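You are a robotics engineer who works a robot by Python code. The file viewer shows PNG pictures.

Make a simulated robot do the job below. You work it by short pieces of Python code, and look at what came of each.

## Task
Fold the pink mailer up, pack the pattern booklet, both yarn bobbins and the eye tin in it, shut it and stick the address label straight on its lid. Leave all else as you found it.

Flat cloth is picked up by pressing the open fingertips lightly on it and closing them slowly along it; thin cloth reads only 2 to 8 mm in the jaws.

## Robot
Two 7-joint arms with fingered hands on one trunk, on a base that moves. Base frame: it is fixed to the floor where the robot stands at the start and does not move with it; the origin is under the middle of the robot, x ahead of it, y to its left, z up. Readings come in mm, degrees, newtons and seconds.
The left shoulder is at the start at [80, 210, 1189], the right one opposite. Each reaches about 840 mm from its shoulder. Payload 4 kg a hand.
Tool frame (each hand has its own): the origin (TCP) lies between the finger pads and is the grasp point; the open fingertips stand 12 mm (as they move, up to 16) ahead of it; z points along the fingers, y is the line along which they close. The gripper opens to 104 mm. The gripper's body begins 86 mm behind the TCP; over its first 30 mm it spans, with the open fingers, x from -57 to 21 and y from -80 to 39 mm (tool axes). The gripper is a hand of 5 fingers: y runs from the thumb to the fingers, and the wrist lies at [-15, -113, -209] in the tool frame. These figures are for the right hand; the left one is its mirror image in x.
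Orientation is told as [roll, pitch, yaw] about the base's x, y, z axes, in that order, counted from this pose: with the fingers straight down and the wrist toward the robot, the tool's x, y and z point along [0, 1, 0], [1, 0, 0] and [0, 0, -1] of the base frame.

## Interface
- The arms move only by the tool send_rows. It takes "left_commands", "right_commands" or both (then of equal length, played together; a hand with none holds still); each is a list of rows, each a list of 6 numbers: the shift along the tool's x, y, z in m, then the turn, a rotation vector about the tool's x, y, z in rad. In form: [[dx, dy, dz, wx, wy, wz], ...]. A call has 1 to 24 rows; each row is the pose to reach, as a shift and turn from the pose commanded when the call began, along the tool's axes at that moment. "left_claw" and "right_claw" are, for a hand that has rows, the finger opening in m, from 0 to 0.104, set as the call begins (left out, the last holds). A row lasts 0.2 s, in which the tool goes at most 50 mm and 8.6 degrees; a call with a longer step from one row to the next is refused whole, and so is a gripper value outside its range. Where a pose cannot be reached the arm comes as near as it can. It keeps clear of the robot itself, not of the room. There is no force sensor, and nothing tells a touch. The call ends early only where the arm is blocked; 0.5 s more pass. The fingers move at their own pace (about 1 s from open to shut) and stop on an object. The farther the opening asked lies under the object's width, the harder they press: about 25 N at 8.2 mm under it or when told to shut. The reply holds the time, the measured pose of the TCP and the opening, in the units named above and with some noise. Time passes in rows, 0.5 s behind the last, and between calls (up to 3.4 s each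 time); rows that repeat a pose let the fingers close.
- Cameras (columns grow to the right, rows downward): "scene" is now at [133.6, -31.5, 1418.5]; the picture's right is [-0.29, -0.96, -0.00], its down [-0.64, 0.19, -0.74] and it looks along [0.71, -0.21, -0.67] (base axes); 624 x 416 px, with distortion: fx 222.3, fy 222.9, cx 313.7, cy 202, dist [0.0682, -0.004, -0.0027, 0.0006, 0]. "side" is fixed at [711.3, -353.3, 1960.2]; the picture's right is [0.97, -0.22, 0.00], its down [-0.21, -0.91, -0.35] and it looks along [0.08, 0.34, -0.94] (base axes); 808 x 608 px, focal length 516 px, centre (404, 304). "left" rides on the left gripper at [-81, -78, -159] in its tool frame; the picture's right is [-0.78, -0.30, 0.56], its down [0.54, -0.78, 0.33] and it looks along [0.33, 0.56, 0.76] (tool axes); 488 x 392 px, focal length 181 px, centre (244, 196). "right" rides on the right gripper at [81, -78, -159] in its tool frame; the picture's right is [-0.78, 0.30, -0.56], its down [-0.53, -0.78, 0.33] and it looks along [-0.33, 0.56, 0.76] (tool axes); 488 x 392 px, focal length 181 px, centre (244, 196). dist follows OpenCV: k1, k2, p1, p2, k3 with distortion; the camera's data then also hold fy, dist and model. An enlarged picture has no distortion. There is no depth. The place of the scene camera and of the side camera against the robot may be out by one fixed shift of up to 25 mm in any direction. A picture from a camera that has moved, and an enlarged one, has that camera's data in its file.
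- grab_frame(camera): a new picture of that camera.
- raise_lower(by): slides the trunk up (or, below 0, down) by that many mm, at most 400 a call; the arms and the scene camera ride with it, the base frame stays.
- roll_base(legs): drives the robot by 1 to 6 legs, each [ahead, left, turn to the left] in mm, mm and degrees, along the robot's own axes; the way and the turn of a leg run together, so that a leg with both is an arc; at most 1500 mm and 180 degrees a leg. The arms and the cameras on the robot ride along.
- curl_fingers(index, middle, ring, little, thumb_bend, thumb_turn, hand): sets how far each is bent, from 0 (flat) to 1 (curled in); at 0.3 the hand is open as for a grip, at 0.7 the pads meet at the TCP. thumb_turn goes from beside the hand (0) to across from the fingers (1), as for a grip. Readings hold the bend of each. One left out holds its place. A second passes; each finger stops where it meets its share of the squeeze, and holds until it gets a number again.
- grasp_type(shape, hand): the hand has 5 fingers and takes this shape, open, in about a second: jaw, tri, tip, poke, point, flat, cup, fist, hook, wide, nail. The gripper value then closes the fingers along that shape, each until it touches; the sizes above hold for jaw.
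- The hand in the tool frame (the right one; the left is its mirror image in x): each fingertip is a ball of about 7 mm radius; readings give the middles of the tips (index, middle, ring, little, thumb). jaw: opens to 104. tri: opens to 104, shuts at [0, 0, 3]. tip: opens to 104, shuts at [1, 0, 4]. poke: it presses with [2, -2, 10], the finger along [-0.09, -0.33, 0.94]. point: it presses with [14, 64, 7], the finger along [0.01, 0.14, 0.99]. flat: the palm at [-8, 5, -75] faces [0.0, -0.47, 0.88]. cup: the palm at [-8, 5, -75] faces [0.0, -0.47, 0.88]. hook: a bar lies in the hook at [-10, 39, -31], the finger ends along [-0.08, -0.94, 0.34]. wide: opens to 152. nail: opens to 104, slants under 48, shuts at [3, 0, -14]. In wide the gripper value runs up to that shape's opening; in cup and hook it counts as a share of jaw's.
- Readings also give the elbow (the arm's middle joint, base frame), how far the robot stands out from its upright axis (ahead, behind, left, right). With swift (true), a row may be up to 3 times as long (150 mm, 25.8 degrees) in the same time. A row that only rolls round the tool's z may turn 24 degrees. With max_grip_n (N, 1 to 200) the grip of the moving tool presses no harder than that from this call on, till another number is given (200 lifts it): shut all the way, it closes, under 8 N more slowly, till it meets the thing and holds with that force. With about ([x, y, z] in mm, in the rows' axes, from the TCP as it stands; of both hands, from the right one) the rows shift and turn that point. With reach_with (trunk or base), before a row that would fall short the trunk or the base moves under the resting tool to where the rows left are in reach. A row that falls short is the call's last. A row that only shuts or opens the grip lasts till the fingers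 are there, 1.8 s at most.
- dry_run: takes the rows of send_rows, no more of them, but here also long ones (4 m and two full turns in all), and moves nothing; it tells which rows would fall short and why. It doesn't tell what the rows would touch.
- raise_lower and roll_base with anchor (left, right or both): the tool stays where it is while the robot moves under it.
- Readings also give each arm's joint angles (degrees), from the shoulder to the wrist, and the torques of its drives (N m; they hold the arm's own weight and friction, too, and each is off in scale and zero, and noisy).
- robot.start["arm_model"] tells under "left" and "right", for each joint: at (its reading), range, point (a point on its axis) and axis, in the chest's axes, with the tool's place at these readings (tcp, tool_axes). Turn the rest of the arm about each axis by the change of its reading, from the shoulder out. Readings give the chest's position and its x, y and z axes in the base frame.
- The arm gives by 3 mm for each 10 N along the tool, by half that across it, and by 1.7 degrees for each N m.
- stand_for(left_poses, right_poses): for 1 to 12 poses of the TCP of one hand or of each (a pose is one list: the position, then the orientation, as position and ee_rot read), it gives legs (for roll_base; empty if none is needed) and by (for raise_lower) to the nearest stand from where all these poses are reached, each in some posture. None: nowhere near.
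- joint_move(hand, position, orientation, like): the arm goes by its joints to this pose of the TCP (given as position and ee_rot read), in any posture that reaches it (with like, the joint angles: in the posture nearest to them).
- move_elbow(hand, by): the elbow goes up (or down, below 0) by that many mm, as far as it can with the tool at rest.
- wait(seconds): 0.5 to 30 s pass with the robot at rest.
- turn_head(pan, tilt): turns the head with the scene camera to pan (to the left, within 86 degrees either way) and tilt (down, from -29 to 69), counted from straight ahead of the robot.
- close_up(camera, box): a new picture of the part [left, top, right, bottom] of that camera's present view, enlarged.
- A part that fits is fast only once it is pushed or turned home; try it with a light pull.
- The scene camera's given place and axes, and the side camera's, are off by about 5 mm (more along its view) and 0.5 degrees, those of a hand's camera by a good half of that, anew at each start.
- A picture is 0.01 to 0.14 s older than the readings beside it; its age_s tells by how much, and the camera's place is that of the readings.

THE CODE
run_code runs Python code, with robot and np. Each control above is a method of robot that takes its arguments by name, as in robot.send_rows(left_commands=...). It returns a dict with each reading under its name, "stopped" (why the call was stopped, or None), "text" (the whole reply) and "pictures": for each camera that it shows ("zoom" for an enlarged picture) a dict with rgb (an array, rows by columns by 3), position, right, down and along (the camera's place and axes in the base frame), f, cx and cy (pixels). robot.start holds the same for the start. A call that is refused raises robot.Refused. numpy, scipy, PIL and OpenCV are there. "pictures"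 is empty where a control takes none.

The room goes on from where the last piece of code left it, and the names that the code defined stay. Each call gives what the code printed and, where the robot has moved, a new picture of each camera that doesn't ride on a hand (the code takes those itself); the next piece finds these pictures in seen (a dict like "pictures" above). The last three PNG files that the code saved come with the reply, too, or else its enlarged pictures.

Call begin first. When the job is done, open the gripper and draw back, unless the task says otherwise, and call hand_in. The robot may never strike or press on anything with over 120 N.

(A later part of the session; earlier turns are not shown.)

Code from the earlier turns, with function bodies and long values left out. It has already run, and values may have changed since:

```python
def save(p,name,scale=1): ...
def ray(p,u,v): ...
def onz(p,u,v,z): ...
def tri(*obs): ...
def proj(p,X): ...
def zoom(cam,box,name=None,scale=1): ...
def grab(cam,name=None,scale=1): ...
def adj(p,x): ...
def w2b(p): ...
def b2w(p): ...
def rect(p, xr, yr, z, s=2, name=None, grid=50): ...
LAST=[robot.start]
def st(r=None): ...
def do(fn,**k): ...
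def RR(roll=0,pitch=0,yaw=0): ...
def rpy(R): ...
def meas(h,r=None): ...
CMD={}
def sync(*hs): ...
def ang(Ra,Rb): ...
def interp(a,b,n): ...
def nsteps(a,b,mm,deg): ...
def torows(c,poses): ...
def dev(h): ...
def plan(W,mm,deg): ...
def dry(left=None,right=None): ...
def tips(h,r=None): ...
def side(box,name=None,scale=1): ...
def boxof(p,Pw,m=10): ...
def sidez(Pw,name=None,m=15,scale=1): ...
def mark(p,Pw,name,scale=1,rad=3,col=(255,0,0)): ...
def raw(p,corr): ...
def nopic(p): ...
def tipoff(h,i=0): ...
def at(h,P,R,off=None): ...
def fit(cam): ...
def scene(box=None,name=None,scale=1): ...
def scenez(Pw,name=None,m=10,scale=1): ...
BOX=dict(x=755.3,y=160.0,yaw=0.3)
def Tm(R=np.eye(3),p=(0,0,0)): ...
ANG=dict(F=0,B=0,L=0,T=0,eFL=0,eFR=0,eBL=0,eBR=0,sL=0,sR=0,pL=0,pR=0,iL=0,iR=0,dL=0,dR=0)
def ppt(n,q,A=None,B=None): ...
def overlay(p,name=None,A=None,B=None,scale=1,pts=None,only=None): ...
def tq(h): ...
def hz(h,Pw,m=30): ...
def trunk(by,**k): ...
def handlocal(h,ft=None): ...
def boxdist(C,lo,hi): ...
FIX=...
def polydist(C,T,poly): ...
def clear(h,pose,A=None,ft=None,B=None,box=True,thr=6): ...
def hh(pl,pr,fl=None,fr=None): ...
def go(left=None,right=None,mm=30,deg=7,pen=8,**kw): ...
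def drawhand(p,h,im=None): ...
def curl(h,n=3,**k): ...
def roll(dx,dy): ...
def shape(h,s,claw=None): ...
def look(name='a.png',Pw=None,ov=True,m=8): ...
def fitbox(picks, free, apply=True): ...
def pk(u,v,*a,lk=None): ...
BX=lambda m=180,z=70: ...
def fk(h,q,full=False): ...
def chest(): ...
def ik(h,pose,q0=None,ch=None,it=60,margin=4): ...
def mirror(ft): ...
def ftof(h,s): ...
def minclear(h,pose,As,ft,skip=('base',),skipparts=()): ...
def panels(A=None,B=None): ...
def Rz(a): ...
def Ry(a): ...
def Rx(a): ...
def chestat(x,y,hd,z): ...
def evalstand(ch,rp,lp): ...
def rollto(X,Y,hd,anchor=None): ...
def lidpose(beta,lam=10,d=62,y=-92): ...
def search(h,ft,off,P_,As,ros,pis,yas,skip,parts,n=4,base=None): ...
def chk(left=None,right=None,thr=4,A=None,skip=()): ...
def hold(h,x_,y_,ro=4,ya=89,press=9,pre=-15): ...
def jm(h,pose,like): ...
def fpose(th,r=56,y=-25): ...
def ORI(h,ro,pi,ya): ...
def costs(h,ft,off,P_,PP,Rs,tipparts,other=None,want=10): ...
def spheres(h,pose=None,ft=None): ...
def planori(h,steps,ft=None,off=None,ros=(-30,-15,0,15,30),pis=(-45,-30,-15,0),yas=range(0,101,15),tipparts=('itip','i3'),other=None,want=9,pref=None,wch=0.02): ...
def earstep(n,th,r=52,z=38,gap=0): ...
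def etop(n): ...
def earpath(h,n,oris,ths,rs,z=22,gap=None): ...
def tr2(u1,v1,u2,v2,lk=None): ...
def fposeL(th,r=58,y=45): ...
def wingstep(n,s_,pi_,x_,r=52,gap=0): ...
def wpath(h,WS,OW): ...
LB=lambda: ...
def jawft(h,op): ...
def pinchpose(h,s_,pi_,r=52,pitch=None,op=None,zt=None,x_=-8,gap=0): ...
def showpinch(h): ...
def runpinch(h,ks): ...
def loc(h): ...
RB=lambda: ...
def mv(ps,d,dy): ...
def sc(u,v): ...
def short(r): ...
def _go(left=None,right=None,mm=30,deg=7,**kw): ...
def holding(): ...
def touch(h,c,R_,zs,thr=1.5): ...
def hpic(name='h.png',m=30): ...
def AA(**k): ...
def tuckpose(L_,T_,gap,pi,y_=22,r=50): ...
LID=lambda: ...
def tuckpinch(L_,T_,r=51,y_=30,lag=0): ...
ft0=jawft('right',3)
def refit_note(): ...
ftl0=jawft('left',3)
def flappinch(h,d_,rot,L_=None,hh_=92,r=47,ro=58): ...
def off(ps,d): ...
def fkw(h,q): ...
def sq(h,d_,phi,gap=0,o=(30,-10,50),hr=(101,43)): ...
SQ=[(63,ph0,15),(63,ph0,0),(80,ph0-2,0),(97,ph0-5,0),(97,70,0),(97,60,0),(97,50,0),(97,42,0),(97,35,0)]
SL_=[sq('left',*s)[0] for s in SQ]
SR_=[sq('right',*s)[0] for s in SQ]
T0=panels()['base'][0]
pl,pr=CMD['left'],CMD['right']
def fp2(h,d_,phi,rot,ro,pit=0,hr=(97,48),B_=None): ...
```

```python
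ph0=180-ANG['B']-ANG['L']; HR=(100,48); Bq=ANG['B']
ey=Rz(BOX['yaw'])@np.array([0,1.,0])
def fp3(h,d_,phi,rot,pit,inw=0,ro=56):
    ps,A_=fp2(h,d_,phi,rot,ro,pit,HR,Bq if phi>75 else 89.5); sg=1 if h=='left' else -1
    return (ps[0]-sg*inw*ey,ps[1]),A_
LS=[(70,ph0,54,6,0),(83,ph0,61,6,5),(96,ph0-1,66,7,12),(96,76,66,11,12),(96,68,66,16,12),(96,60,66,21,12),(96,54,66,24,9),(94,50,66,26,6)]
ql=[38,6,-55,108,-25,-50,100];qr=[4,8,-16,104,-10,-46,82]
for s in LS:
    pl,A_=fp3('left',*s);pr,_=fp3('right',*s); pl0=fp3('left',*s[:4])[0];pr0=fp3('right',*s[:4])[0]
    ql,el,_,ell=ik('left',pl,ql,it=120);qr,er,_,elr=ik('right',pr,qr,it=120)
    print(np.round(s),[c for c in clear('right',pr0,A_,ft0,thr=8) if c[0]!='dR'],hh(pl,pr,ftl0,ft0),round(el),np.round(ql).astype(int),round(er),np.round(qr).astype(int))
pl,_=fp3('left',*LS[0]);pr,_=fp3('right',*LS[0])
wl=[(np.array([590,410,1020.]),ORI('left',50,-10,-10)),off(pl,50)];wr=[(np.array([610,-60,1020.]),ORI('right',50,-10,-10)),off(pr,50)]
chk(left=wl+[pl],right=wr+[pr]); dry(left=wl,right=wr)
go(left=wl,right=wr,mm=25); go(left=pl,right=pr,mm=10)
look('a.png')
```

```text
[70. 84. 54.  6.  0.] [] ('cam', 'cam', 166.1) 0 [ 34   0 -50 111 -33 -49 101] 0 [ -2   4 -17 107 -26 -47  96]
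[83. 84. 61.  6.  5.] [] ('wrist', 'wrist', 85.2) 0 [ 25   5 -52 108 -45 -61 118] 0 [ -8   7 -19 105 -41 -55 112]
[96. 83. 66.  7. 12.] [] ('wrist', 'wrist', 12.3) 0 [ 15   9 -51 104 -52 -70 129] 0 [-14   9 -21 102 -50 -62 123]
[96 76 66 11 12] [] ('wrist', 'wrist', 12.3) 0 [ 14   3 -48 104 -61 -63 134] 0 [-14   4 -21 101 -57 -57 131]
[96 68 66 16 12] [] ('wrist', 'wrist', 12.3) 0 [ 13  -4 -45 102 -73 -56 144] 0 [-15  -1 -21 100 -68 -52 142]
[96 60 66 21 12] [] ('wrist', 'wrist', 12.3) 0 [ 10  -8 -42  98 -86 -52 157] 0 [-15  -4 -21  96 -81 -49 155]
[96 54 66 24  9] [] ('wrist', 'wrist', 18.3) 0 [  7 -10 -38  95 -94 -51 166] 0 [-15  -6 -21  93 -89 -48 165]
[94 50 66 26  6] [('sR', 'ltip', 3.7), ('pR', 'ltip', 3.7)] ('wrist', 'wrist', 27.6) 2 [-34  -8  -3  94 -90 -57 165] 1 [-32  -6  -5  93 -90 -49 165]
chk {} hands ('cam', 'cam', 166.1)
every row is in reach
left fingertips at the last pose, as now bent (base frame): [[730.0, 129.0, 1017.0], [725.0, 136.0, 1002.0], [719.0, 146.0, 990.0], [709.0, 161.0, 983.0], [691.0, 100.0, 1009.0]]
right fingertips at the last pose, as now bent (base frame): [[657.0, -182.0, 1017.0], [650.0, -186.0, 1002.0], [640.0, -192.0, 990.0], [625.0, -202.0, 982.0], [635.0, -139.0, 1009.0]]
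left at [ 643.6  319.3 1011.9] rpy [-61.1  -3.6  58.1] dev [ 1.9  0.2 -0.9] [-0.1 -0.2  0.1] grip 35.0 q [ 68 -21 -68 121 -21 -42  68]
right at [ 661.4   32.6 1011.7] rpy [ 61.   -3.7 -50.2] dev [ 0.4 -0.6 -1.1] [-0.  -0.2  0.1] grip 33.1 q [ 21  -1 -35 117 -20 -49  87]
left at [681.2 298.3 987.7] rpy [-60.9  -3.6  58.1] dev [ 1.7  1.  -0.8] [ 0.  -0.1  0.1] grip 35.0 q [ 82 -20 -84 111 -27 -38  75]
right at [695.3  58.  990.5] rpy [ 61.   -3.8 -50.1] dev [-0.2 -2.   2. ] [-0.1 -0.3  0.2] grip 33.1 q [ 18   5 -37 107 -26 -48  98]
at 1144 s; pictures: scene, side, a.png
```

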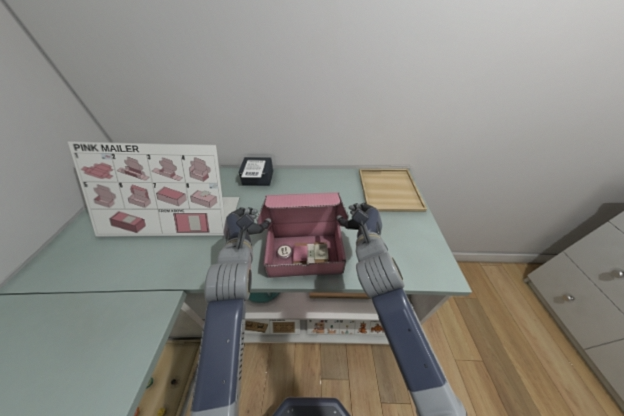

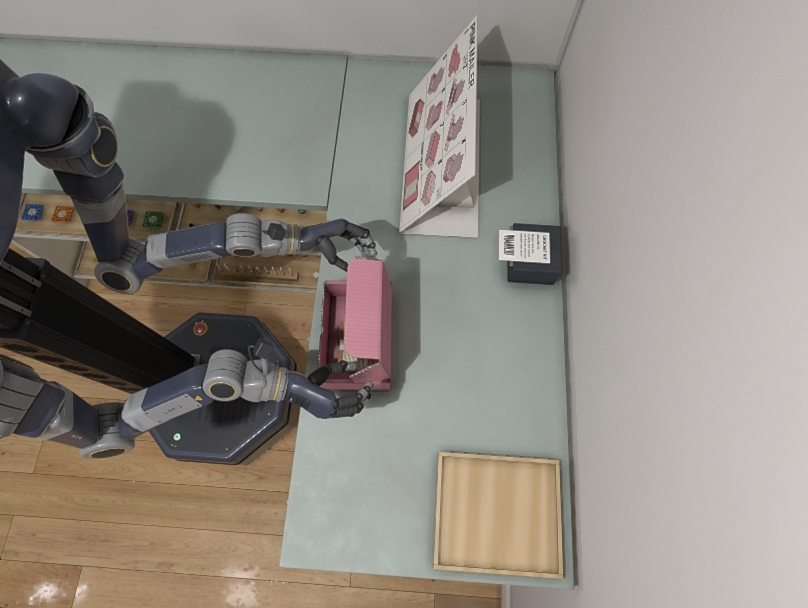

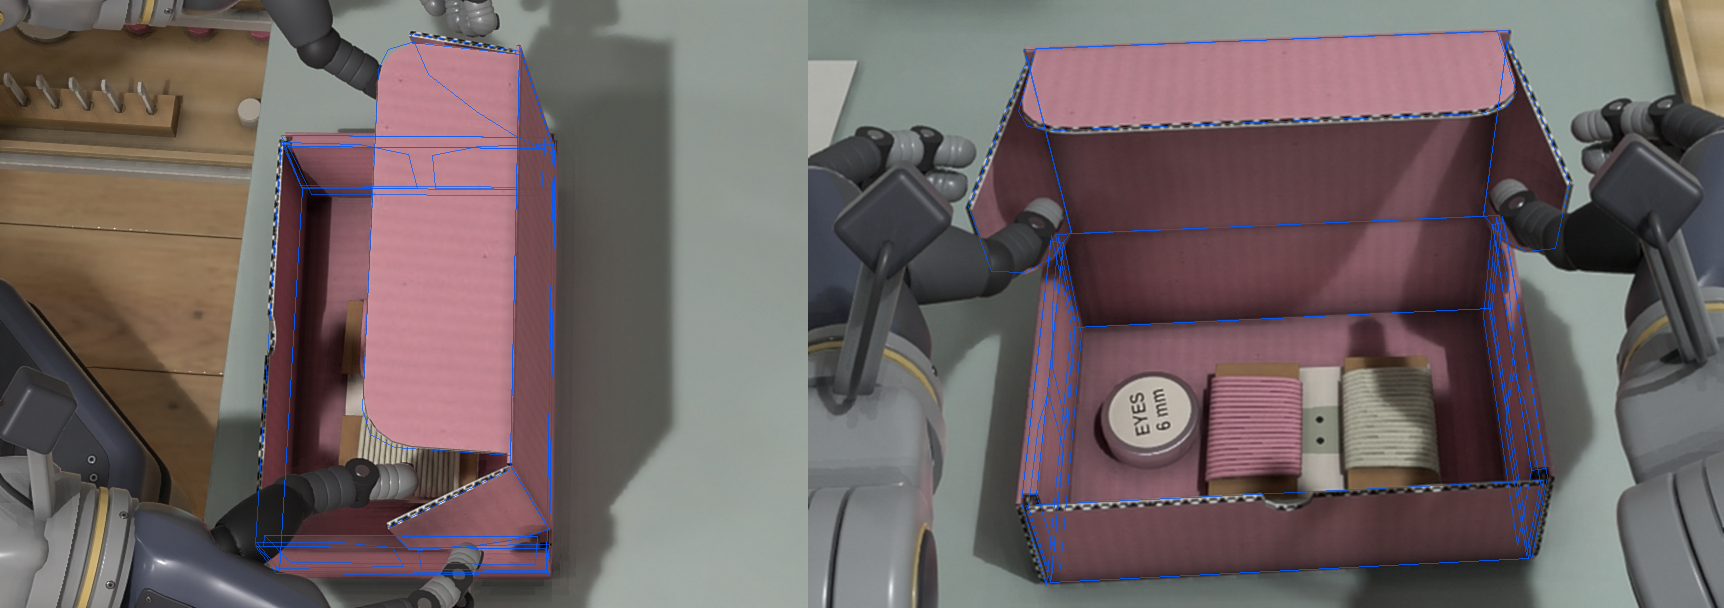

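```python
LS=[(70,ph0,54,6,0),(83,ph0,59,6,5),(96,ph0-1,62,7,12),(96,76,62,10,12),(96,68,62,14,12),(96,60,62,18,12),(96,55,62,21,9),(94,52,62,23,6)]
LL=[fp3('left',*s)[0] for s in LS];LR=[fp3('right',*s)[0] for s in LS]
for s,a_,b_ in zip(LS,LL,LR):
    A_=fp3('left',*s)[1]; print(np.round(s),[c for c in clear('right',fp3('right',*s[:4])[0],A_,ft0,thr=8) if c[0]!='dR'],hh(a_,b_,ftl0,ft0))
dry(left=LL[1:],right=LR[1:])
r=go(left=[LL[0]]*7,right=[LR[0]]*7,left_claw=0.0,right_claw=0.0,max_grip_n=20)
r=go(left=LL[1:3],right=LR[1:3],mm=4,deg=3); ANG.update(fp3('left',*LS[2])[1])
look('a.png')
```

```text
[70. 84. 54.  6.  0.] [] ('cam', 'cam', 166.1)
[83. 84. 59.  6.  5.] [] ('wrist', 'wrist', 100.1)
[96. 83. 62.  7. 12.] [] ('wrist', 'wrist', 42.0)
[96 76 62 10 12] [] ('wrist', 'wrist', 42.0)
[96 68 62 14 12] [] ('wrist', 'wrist', 42.0)
[96 60 62 18 12] [] ('wrist', 'wrist', 42.0)
[96 55 62 21  9] [] ('wrist', 'wrist', 48.0)
[94 52 62 23  6] [] ('wrist', 'wrist', 57.3)
every row is in reach
left fingertips at the last pose, as now bent (base frame): [[705.0, 86.0, 952.0], [704.0, 91.0, 936.0], [700.0, 99.0, 922.0], [691.0, 111.0, 910.0], [673.0, 51.0, 938.0]]
right fingertips at the last pose, as now bent (base frame): [[654.0, -133.0, 952.0], [650.0, -136.0, 936.0], [644.0, -142.0, 922.0], [630.0, -149.0, 909.0], [641.0, -87.0, 938.0]]
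left at [679.7 298.5 989. ] rpy [-60.9  -3.8  58.2] dev [0.2 1.2 0.5] [ 0.2 -0.2  0.2] grip 0.0 q [ 82 -20 -84 111 -28 -38  75]
right at [695.4  57.8 990.5] rpy [ 61.   -3.9 -50.2] dev [-0.1 -2.1  2. ] [-0.2 -0.3  0.1] grip 0.1 q [ 18   5 -37 107 -27 -47  98]
left at [677.5 273.1 986.7] rpy [-61.8  -3.6  67.9] dev [-0.1  9.5 -0.5] [0.4 0.2 1.9] grip 1.4 q [ 82 -41 -80 106 -59 -27  88]
right at [691.4  82.  983.3] rpy [ 61.5  -3.7 -60.7] dev [  2.4 -11.   -3.9] [-0.7  0.4 -2.4] grip 0.1 q [  7  10 -41 103 -46 -62 122]
at 1150 s; pictures: scene, side, a.png
```

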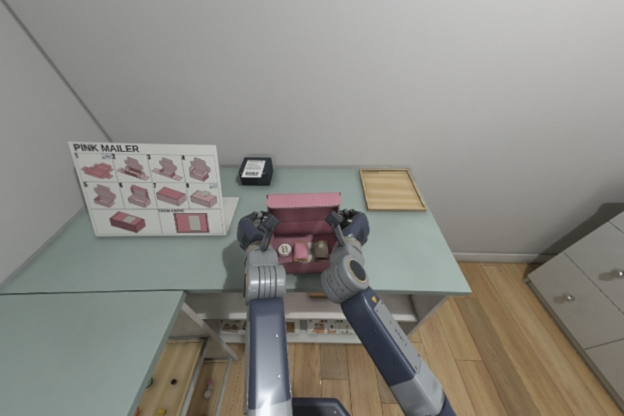

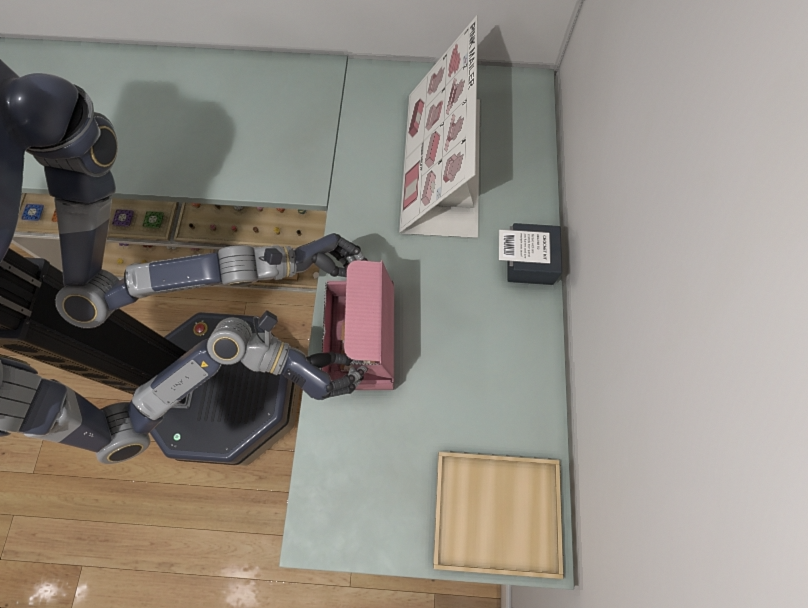

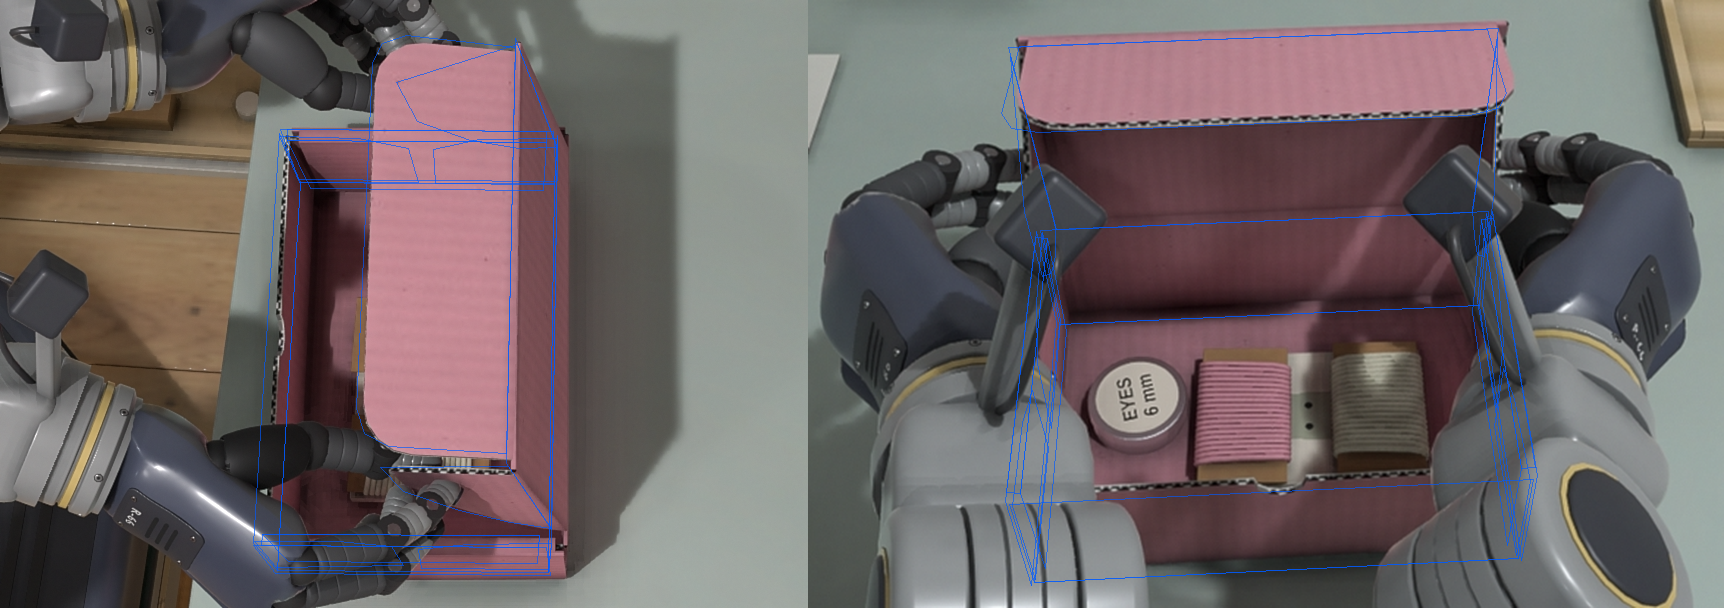

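```python
import inspect
print(st())
print(LS); print(BOX); print(ANG)
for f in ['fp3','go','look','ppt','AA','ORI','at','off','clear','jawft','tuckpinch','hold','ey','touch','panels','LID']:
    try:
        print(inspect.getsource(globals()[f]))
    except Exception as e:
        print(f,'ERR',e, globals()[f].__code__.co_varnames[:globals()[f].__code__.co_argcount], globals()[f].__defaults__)
look('a0')
```

```text
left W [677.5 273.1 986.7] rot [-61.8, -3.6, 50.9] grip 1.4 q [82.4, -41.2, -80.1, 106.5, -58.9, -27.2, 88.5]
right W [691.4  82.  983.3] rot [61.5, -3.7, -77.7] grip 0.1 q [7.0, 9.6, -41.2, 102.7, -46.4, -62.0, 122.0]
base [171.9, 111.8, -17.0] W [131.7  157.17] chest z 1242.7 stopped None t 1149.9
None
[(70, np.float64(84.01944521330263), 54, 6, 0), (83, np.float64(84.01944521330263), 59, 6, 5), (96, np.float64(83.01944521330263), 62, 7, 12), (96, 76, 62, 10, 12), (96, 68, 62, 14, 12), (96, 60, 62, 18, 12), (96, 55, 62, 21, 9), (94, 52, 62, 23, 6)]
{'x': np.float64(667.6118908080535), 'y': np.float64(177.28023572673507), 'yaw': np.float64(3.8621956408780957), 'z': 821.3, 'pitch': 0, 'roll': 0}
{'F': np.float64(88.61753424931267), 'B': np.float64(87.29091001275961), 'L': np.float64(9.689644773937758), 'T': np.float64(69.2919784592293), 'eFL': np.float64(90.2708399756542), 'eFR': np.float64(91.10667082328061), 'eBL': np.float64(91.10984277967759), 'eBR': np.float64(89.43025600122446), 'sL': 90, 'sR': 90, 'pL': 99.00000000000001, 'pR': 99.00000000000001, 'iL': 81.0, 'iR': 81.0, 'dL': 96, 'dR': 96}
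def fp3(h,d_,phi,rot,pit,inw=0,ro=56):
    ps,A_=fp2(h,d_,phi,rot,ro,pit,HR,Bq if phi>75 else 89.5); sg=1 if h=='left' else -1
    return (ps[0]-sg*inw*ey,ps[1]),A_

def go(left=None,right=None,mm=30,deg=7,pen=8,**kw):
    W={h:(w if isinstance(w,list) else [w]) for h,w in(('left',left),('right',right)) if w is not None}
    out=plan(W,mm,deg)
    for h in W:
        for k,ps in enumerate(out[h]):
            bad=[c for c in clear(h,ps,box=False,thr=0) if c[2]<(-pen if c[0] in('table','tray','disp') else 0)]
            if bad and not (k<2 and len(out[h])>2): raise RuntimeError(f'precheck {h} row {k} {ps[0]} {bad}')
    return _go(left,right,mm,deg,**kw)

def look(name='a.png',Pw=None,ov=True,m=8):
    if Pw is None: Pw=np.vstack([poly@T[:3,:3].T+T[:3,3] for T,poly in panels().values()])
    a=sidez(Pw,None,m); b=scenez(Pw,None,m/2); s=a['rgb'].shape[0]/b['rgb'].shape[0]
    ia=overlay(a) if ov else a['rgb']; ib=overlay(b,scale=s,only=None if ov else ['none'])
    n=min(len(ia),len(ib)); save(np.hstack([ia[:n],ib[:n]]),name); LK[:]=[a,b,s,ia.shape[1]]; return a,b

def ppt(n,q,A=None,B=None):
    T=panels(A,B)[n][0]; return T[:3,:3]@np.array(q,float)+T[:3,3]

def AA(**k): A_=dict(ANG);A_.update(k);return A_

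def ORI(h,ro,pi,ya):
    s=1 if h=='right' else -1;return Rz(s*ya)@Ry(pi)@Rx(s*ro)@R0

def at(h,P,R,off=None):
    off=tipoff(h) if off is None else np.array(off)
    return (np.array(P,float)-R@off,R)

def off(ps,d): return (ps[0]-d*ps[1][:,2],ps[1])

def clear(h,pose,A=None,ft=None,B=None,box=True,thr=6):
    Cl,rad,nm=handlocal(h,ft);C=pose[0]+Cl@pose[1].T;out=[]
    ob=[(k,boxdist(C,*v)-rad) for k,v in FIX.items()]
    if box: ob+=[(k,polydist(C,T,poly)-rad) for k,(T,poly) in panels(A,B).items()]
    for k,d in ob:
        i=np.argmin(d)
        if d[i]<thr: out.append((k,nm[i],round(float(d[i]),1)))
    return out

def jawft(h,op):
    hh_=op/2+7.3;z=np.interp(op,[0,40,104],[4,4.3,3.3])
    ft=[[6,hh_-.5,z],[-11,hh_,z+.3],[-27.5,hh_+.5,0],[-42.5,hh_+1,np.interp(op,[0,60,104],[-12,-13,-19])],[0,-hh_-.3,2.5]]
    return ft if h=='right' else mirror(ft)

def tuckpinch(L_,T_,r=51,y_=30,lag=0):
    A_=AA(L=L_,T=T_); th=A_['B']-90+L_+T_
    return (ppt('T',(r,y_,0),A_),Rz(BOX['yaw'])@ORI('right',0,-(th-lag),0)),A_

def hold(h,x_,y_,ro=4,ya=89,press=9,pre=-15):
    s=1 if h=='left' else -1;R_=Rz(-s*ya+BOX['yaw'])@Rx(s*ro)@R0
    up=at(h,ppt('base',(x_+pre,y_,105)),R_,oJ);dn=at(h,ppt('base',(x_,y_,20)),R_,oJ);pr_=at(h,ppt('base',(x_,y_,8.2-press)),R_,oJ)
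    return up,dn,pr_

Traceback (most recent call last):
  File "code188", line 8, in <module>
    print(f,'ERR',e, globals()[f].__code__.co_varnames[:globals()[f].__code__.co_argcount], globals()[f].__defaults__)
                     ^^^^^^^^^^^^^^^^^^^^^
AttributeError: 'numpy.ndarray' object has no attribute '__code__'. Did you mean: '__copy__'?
at 1150 s; pictures: none, as the robot has not moved
```

```python
print(ey,HR,Bq,FIX)
look('a0.png')
```

```text
[-0.07  1.    0.  ] (100, 48) 87.29091001275961 {'table': ((558.5, -297, 790), (1145, 1000, 819.5)), 'desk': ((-600, 503, 0), (558, 1000, 819.5)), 'disp': ((975, 340, 819), (1120, 480, 915)), 'tray': ((860, -277, 819), (1116, -52, 826.8)), 'wall': ((1140, -900, 0), (1300, 1000, 2500)), 'card0': ((738.0, 455, 819), (936, 885, 862)), 'card1': ((764.5, 455, 819), (936, 885, 905)), 'card2': ((791.0, 455, 819), (936, 885, 948)), 'card3': ((817.5, 455, 819), (936, 885, 991)), 'card4': ((844.0, 455, 819), (936, 885, 1034)), 'card5': ((870.5, 455, 819), (936, 885, 1077)), 'under': ((566, -297, 0), (1145, 1000, 790)), 'rimL': ((860, -63, 819), (1116, -53, 835)), 'rimR': ((860, -275, 819), (1116, -265, 835)), 'rimB': ((1104, -275, 819), (1115, -53, 835)), 'rimF': ((860, -275, 819), (871, -53, 834.5))}
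at 1150 s; pictures: a0.png
```

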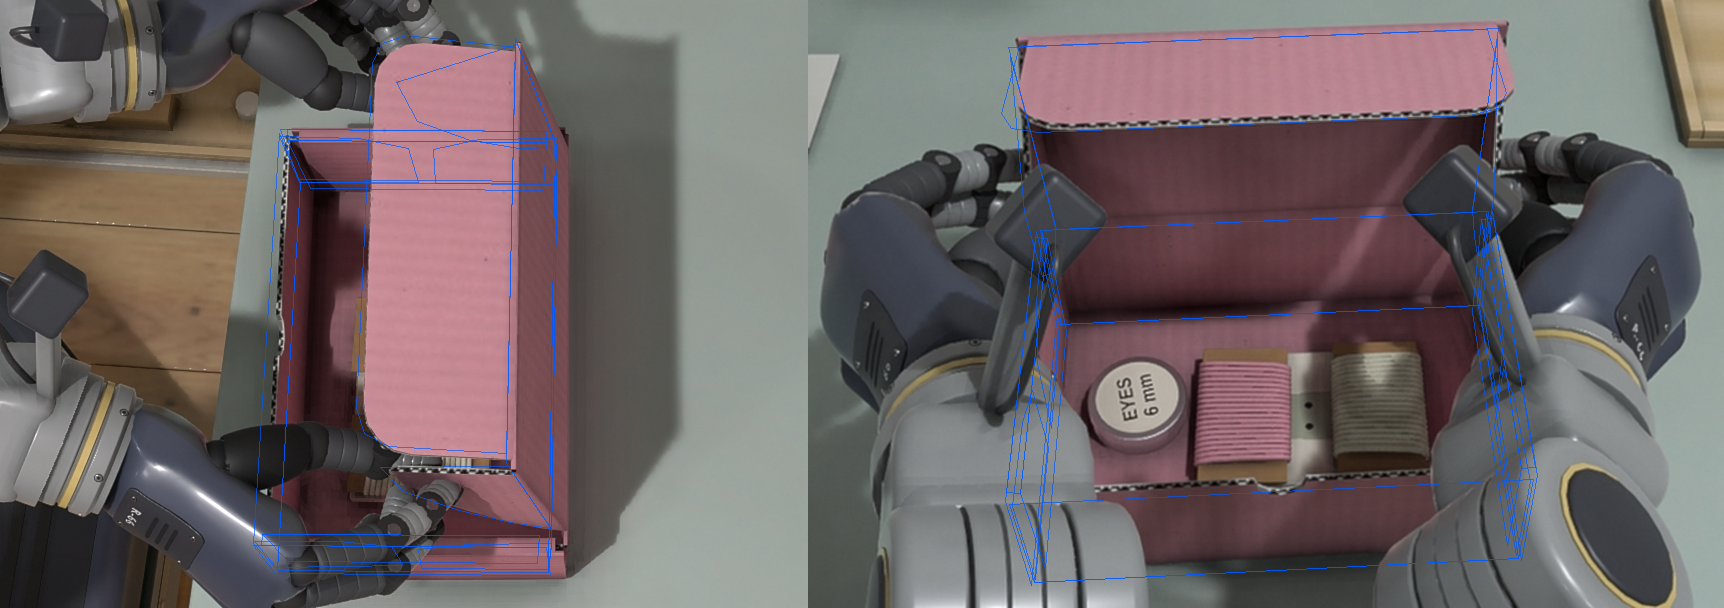

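```python
go(left=LL[3:5],right=LR[3:5],mm=4,deg=3)
print(dev('left'),dev('right'))
ANG.update(B=89.5,L=180-89.5-68)
look('a1.png')
```

```text
left at [651.9 274.2 969.3] rpy [-68.1  -6.5  68.8] dev [-0.7 12.2  0.7] [0.1 0.3 2.3] grip 0.1 q [ 79 -53 -62 105 -77  -1 102]
right at [665.1  78.3 970.6] rpy [ 68.5  -6.5 -61.1] dev [  1.  -13.1   2. ] [ 0.1 -0.1 -2.2] grip 0.1 q [  9  -2 -41 102 -64 -49 135]
(array([-0.66, 12.24,  0.67]), array([0.1 , 0.3 , 2.26])) (array([  0.98, -13.1 ,   1.97]), array([ 0.06, -0.06, -2.24]))
at 1152 s; pictures: scene, side, a1.png
```

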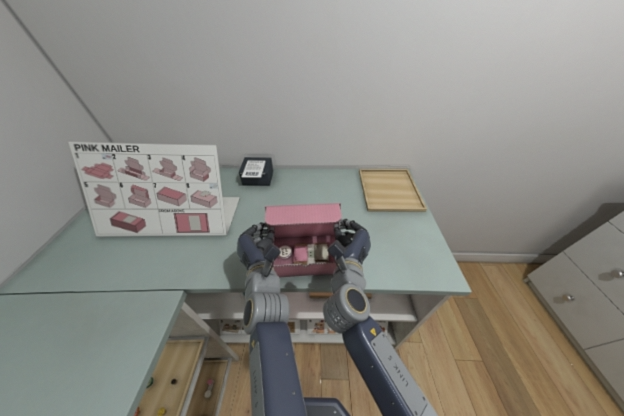

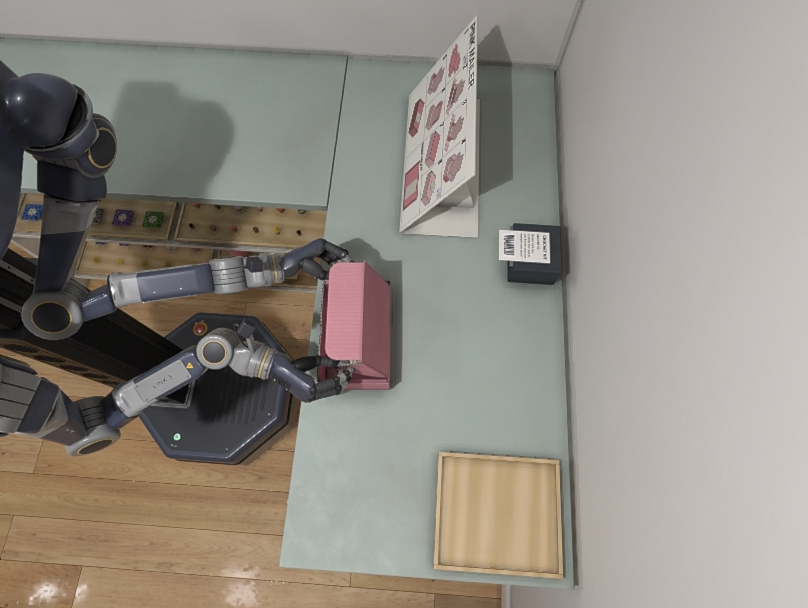

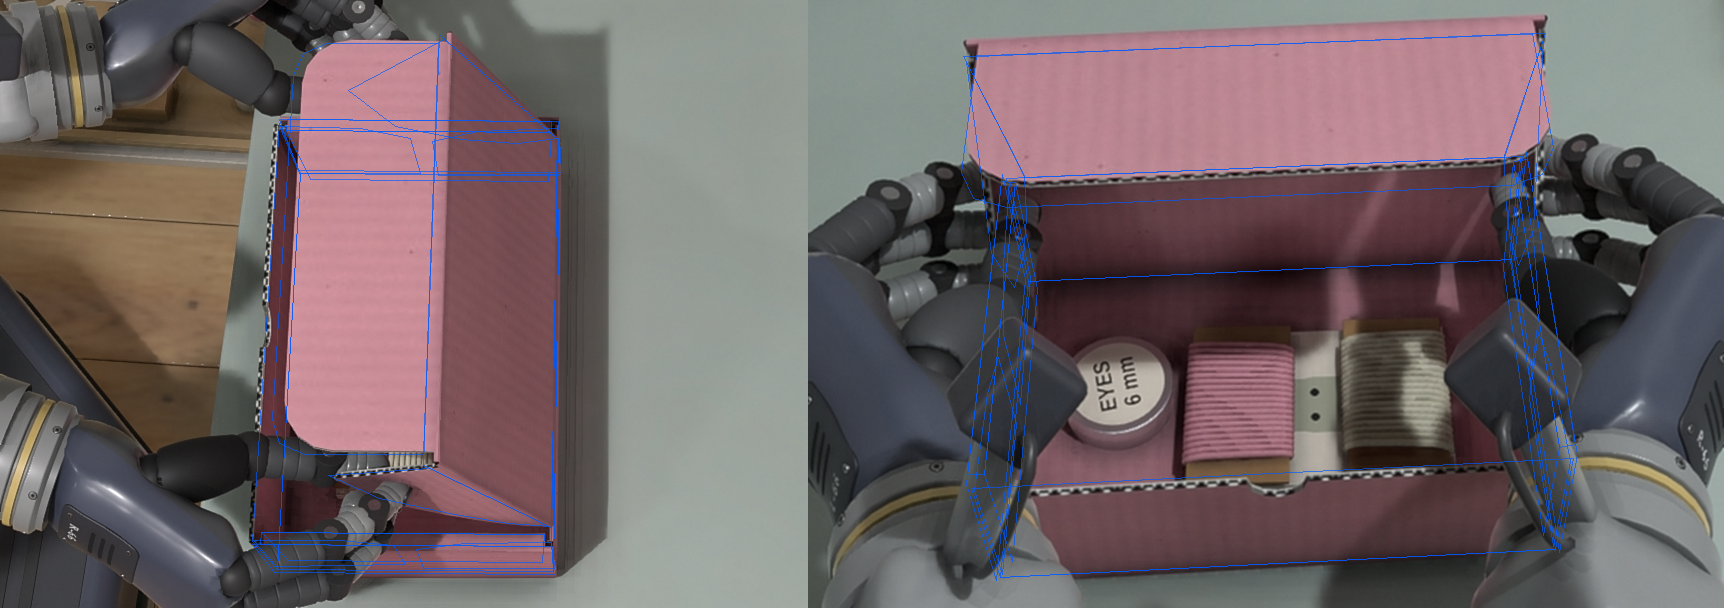

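```python
am=robot.start['arm_model']['left']
print(am.keys() if isinstance(am,dict) else type(am))
try:
    print([(j['range']) for j in am['joints']])
except Exception as e: print(am)
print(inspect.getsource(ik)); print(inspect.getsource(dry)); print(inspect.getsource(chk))
print(dry(left=LL[5:],right=LR[5:],mm=4,deg=3))
print(LAST[0]['left_elbow'] if 'left_elbow' in LAST[0] else LAST[0].keys())
```

```text
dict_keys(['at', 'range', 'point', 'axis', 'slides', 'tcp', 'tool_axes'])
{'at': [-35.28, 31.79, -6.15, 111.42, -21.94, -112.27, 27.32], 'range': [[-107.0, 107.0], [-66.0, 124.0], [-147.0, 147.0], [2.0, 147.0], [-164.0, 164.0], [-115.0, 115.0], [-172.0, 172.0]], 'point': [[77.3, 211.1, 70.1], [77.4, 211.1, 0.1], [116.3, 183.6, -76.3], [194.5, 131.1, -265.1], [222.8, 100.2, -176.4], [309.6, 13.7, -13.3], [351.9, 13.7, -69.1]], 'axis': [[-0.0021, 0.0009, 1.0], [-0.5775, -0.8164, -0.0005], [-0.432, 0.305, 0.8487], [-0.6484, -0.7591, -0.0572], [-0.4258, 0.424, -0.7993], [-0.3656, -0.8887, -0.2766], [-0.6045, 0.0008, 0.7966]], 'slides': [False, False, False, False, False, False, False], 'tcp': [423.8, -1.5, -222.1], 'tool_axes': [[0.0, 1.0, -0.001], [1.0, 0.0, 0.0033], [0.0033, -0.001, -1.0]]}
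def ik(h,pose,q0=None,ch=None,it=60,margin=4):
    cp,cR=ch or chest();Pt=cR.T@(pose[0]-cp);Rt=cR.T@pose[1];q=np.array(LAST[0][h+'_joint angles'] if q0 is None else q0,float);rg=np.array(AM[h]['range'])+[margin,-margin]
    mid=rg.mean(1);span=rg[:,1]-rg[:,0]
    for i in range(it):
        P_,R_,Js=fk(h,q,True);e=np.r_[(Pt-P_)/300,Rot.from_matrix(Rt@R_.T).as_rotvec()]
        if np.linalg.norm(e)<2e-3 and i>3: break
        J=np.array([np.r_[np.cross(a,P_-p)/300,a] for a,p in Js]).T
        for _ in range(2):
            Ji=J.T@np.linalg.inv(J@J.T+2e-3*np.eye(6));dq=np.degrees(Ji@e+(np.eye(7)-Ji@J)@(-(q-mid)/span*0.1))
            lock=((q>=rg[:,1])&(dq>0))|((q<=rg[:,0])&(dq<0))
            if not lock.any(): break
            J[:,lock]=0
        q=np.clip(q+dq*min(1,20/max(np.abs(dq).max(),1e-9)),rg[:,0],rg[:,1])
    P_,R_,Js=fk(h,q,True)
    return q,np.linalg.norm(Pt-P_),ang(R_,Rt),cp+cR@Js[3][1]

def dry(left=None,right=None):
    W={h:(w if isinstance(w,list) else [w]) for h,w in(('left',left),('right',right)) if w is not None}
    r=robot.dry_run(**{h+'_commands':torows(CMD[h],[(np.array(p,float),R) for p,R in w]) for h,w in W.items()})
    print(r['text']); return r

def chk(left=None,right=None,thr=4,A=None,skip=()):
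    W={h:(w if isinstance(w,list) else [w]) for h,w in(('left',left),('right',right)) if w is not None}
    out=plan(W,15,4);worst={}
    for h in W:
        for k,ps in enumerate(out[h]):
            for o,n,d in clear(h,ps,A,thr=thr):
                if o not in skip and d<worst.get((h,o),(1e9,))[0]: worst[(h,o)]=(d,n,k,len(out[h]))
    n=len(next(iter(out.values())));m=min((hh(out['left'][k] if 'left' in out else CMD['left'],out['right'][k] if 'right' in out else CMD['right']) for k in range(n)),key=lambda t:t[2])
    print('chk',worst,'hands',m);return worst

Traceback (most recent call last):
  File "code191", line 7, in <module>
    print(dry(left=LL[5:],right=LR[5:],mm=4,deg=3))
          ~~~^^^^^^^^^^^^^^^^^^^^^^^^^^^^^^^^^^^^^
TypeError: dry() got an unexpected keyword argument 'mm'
at 1152 s; pictures: none, as the robot has not moved
```

```python
dry(left=LL[5:],right=LR[5:])
for h,L_ in(('left',LL),('right',LR)):
    q=None
    for ps in L_[4:]:
        q,e,a,el=ik(h,ps,q); print(h,np.round(q),round(e,1),round(a,1),np.round(el))
print([k for k in LAST[0].keys()])
print(LAST[0]['text'])
```

```text
every row is in reach
left fingertips at the last pose, as now bent (base frame): [[698.0, 75.0, 951.0], [694.0, 77.0, 932.0], [683.0, 79.0, 917.0], [676.0, 93.0, 906.0], [684.0, 65.0, 943.0]]
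right fingertips at the last pose, as now bent (base frame): [[652.0, -120.0, 951.0], [649.0, -120.0, 934.0], [637.0, -116.0, 918.0], [625.0, -125.0, 906.0], [645.0, -105.0, 943.0]]
left [ 77. -50. -63. 104. -71.  -3.  98.] 0.1 0.0 [ 138.  139. 1057.]
left [ 81. -57. -54. 101. -68.  14.  92.] 0.1 0.0 [ 151.  113. 1089.]
left [ 79. -54. -52.  99. -57.  18.  85.] 0.1 0.0 [ 145.  122. 1078.]
left [ 76. -51. -51.  97. -48.  20.  80.] 0.1 0.0 [ 137.  134. 1063.]
right [  7.  -1. -39. 102. -62. -48. 134.] 0.0 0.0 [185. -65. 944.]
right [  5.  -5. -37.  99. -74. -42. 145.] 0.1 0.0 [163. -63. 946.]
right [  4.  -8. -34.  97. -84. -39. 155.] 0.1 0.0 [152. -63. 948.]
right [  2.  -9. -31.  95. -91. -38. 162.] 0.1 0.0 [146. -63. 949.]
['stopped', 'text', 'time_s', 'left_position', 'left_ee_rot', 'left_grip_width', 'left_shape', 'left_bend', 'left_fingertips', 'left_joint angles', 'left_joint torques', 'left_elbow', 'right_position', 'right_ee_rot', 'right_grip_width', 'right_shape', 'right_bend', 'right_fingertips', 'right_joint angles', 'right_joint torques', 'right_elbow', "left joints allow a turn about the tool's z of", "right joints allow a turn about the tool's z of", 'trunk travel left (down, up)', 'robot x, y, heading', 'stands out', 'chest position', 'chest axes', 'head pan, tilt', 'pictures']
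time_s: 1152.2
left_position: [703.6, 71.6, 969.3]
left_ee_rot: [-68.1, -6.5, 51.8]
left_grip_width: 0.1
left_shape: jaw
left_bend: [0.65, 0.7, 0.72, 0.71, 0.7, 1.0]
left_fingertips: [[-7.5, 11.0, 5.3], [10.5, 6.8, 4.8], [27.3, -1.1, -1.5], [42.3, 2.6, -12.3], [-1.8, -7.0, 2.7]]
left_joint angles: [78.9, -53.2, -61.6, 105.0, -77.2, -1.0, 102.5]
left_joint torques: [-6.68, -9.46, -9.92, -2.41, -0.46, 2.88, -0.46]
left_elbow: [174.1, 78.4, 1069.5]
right_position: [658.9, -119.6, 970.6]
right_ee_rot: [68.5, -6.5, -78.1]
right_grip_width: 0.1
right_shape: jaw
right_bend: [0.65, 0.68, 0.73, 0.72, 0.7, 1.0]
right_fingertips: [[7.8, 10.8, 4.7], [-9.2, 8.1, 6.2], [-25.4, -2.0, -1.1], [-42.1, 2.0, -11.8], [1.8, -6.2, 2.6]]
right_joint angles: [8.9, -2.0, -40.6, 102.3, -63.6, -48.8, 134.6]
right_joint torques: [-6.66, 3.27, -7.85, 4.78, 1.03, 2.63, -0.47]
right_elbow: [157.2, -115.9, 941.1]
left joints allow a turn about the tool's z of: [360.0, -90.0]
right joints allow a turn about the tool's z of: [150.0, -30.0]
trunk travel left (down, up): [-618.0, 222.0]
robot x, y, heading: [171.8, 111.8, -17.0]
stands out: [557.0, 270.0, 293.0, 284.0]
chest position: [170.1, 108.8, 1242.7]
chest axes: [[0.9569, -0.2903, -0.001], [0.2903, 0.9569, 0.0003], [0.0009, -0.0006, 1.0]]
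head pan, tilt: [0.1, 45.1]
at 1152 s; pictures: scene, side
```

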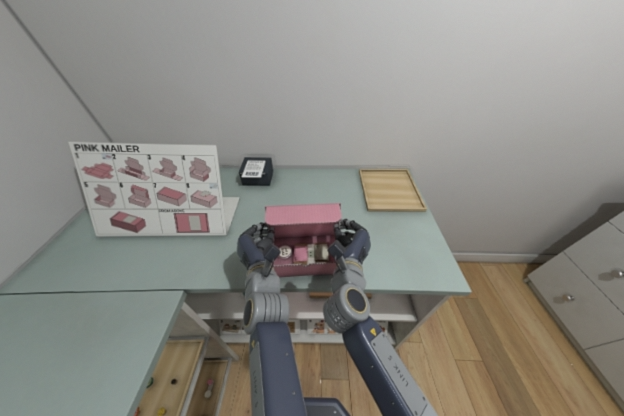

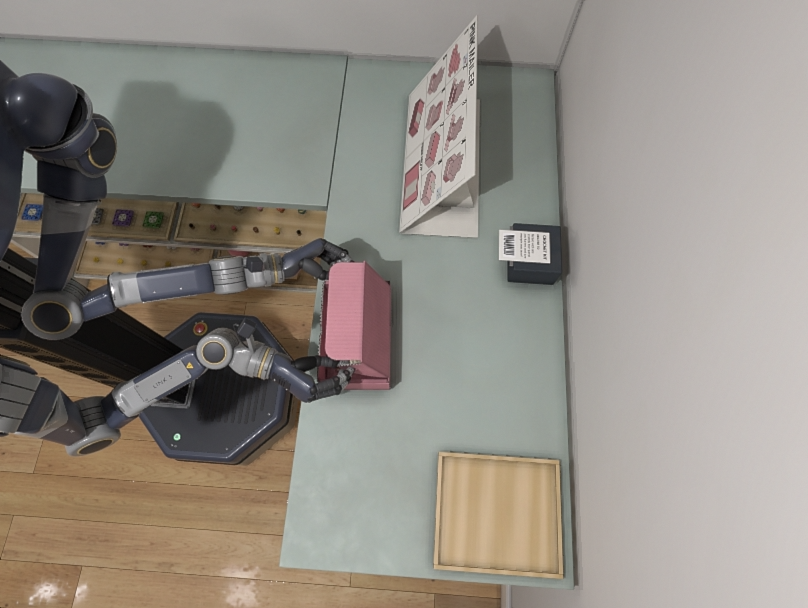

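```python
from PIL import Image
ims=[]
for h,n in(('left','L'),('right','R')):
    sg=1 if n=='L' else -1
    P=np.vstack([ppt('d'+n,(x_,sg*y_,0)) for x_,y_ in((2,0),(61,63.5),(111,63.5),(28,42))]+[ppt('p'+n,(0,0,0)),ppt('p'+n,(69,0,0))])
    z=hz(h,P,25); im=Image.fromarray(z['rgb']); im=im.resize((int(im.width*600/im.height),600)); ims.append(np.array(im))
save(np.hstack(ims),'h.png')
a=scenez(np.array([[650,300,870],[740,250,990],[650,250,870]],float),None,3); b=scenez(np.array([[660,55,870],[750,100,990],[660,100,870]],float),None,3)
n=min(len(a['rgb']),len(b['rgb'])); save(np.hstack([a['rgb'][:n],b['rgb'][:n]]),'s.png')
a=sidez(np.array([[660,50,894],[750,50,894],[660,100,960],[750,100,960]],float),'t.png',6)
```

```text
at 1152 s; pictures: h.png, s.png, t.png
```

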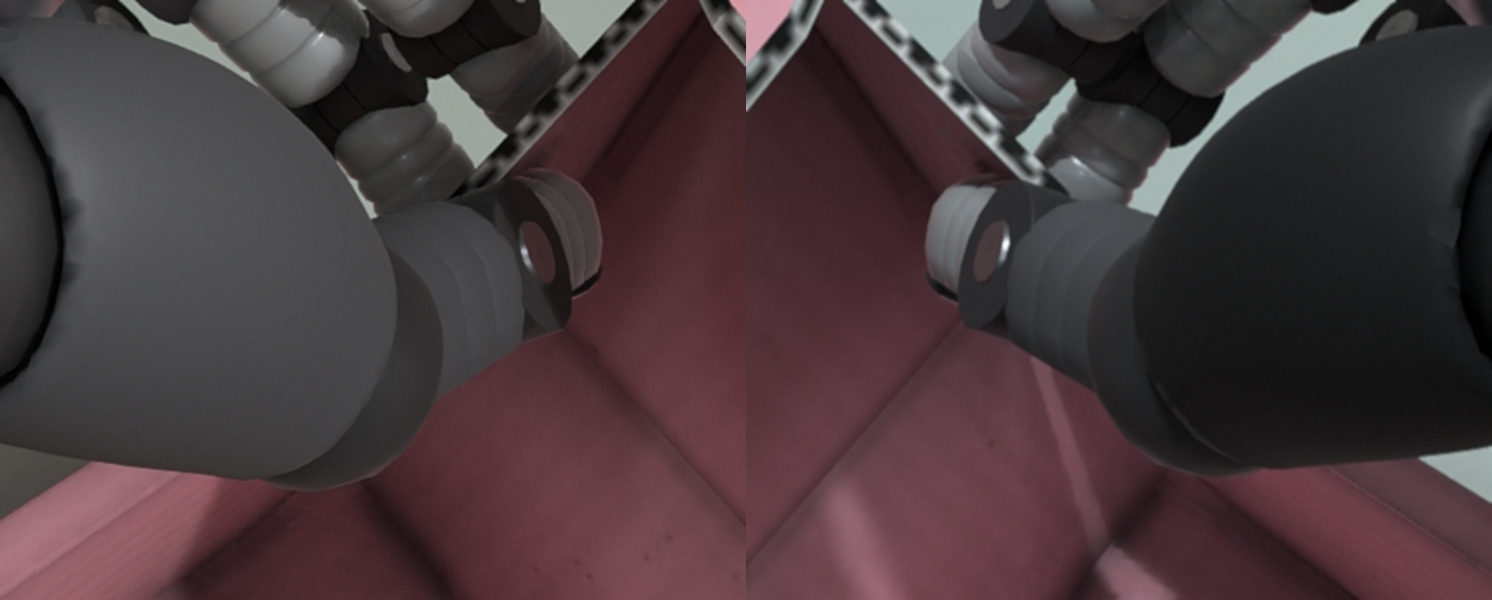

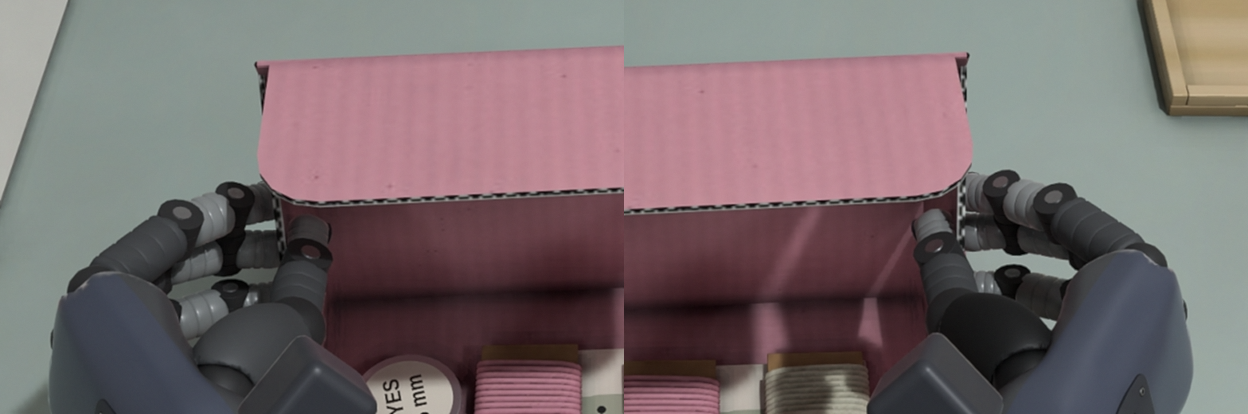

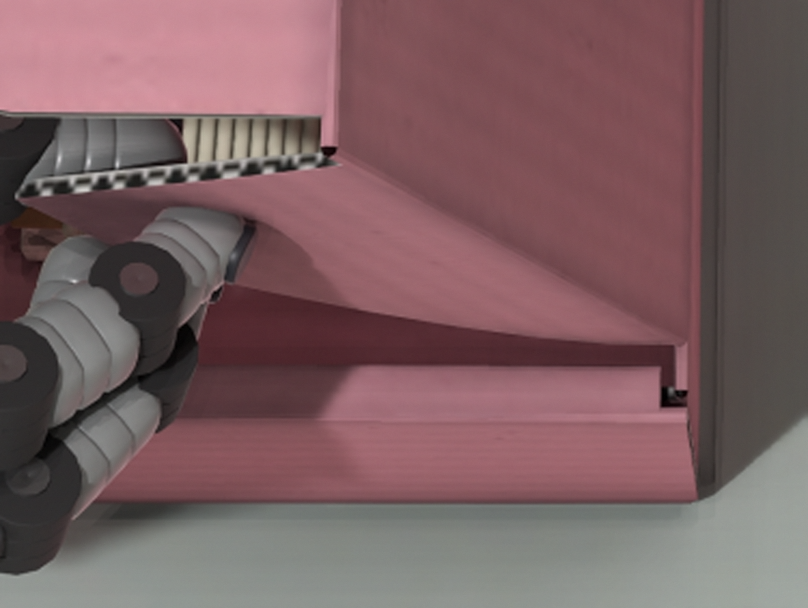

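```python
go(left=LL[5],right=LR[5],mm=3,deg=2)
ANG.update(B=89.5,L=180-89.5-60)
a=sidez(np.array([[640,50,894],[750,50,894],[640,100,960],[750,100,960]],float),'t.png',6)
look('a1.png')
```

```text
left at [641.8 271.9 957.3] rpy [-72.3  -8.2  69. ] dev [-1.1 10.6  0.8] [-0.2 -0.2  1.9] grip 1.5 q [ 83 -60 -52 102 -70  16  92]
right at [656.4  77.6 954.8] rpy [ 71.6  -8.2 -61.5] dev [  1.9 -13.1  -1.7] [-0.1  0.4 -2.2] grip 0.1 q [  9  -6 -40 100 -75 -44 145]
at 1154 s; pictures: scene, side, t.png, a1.png
```

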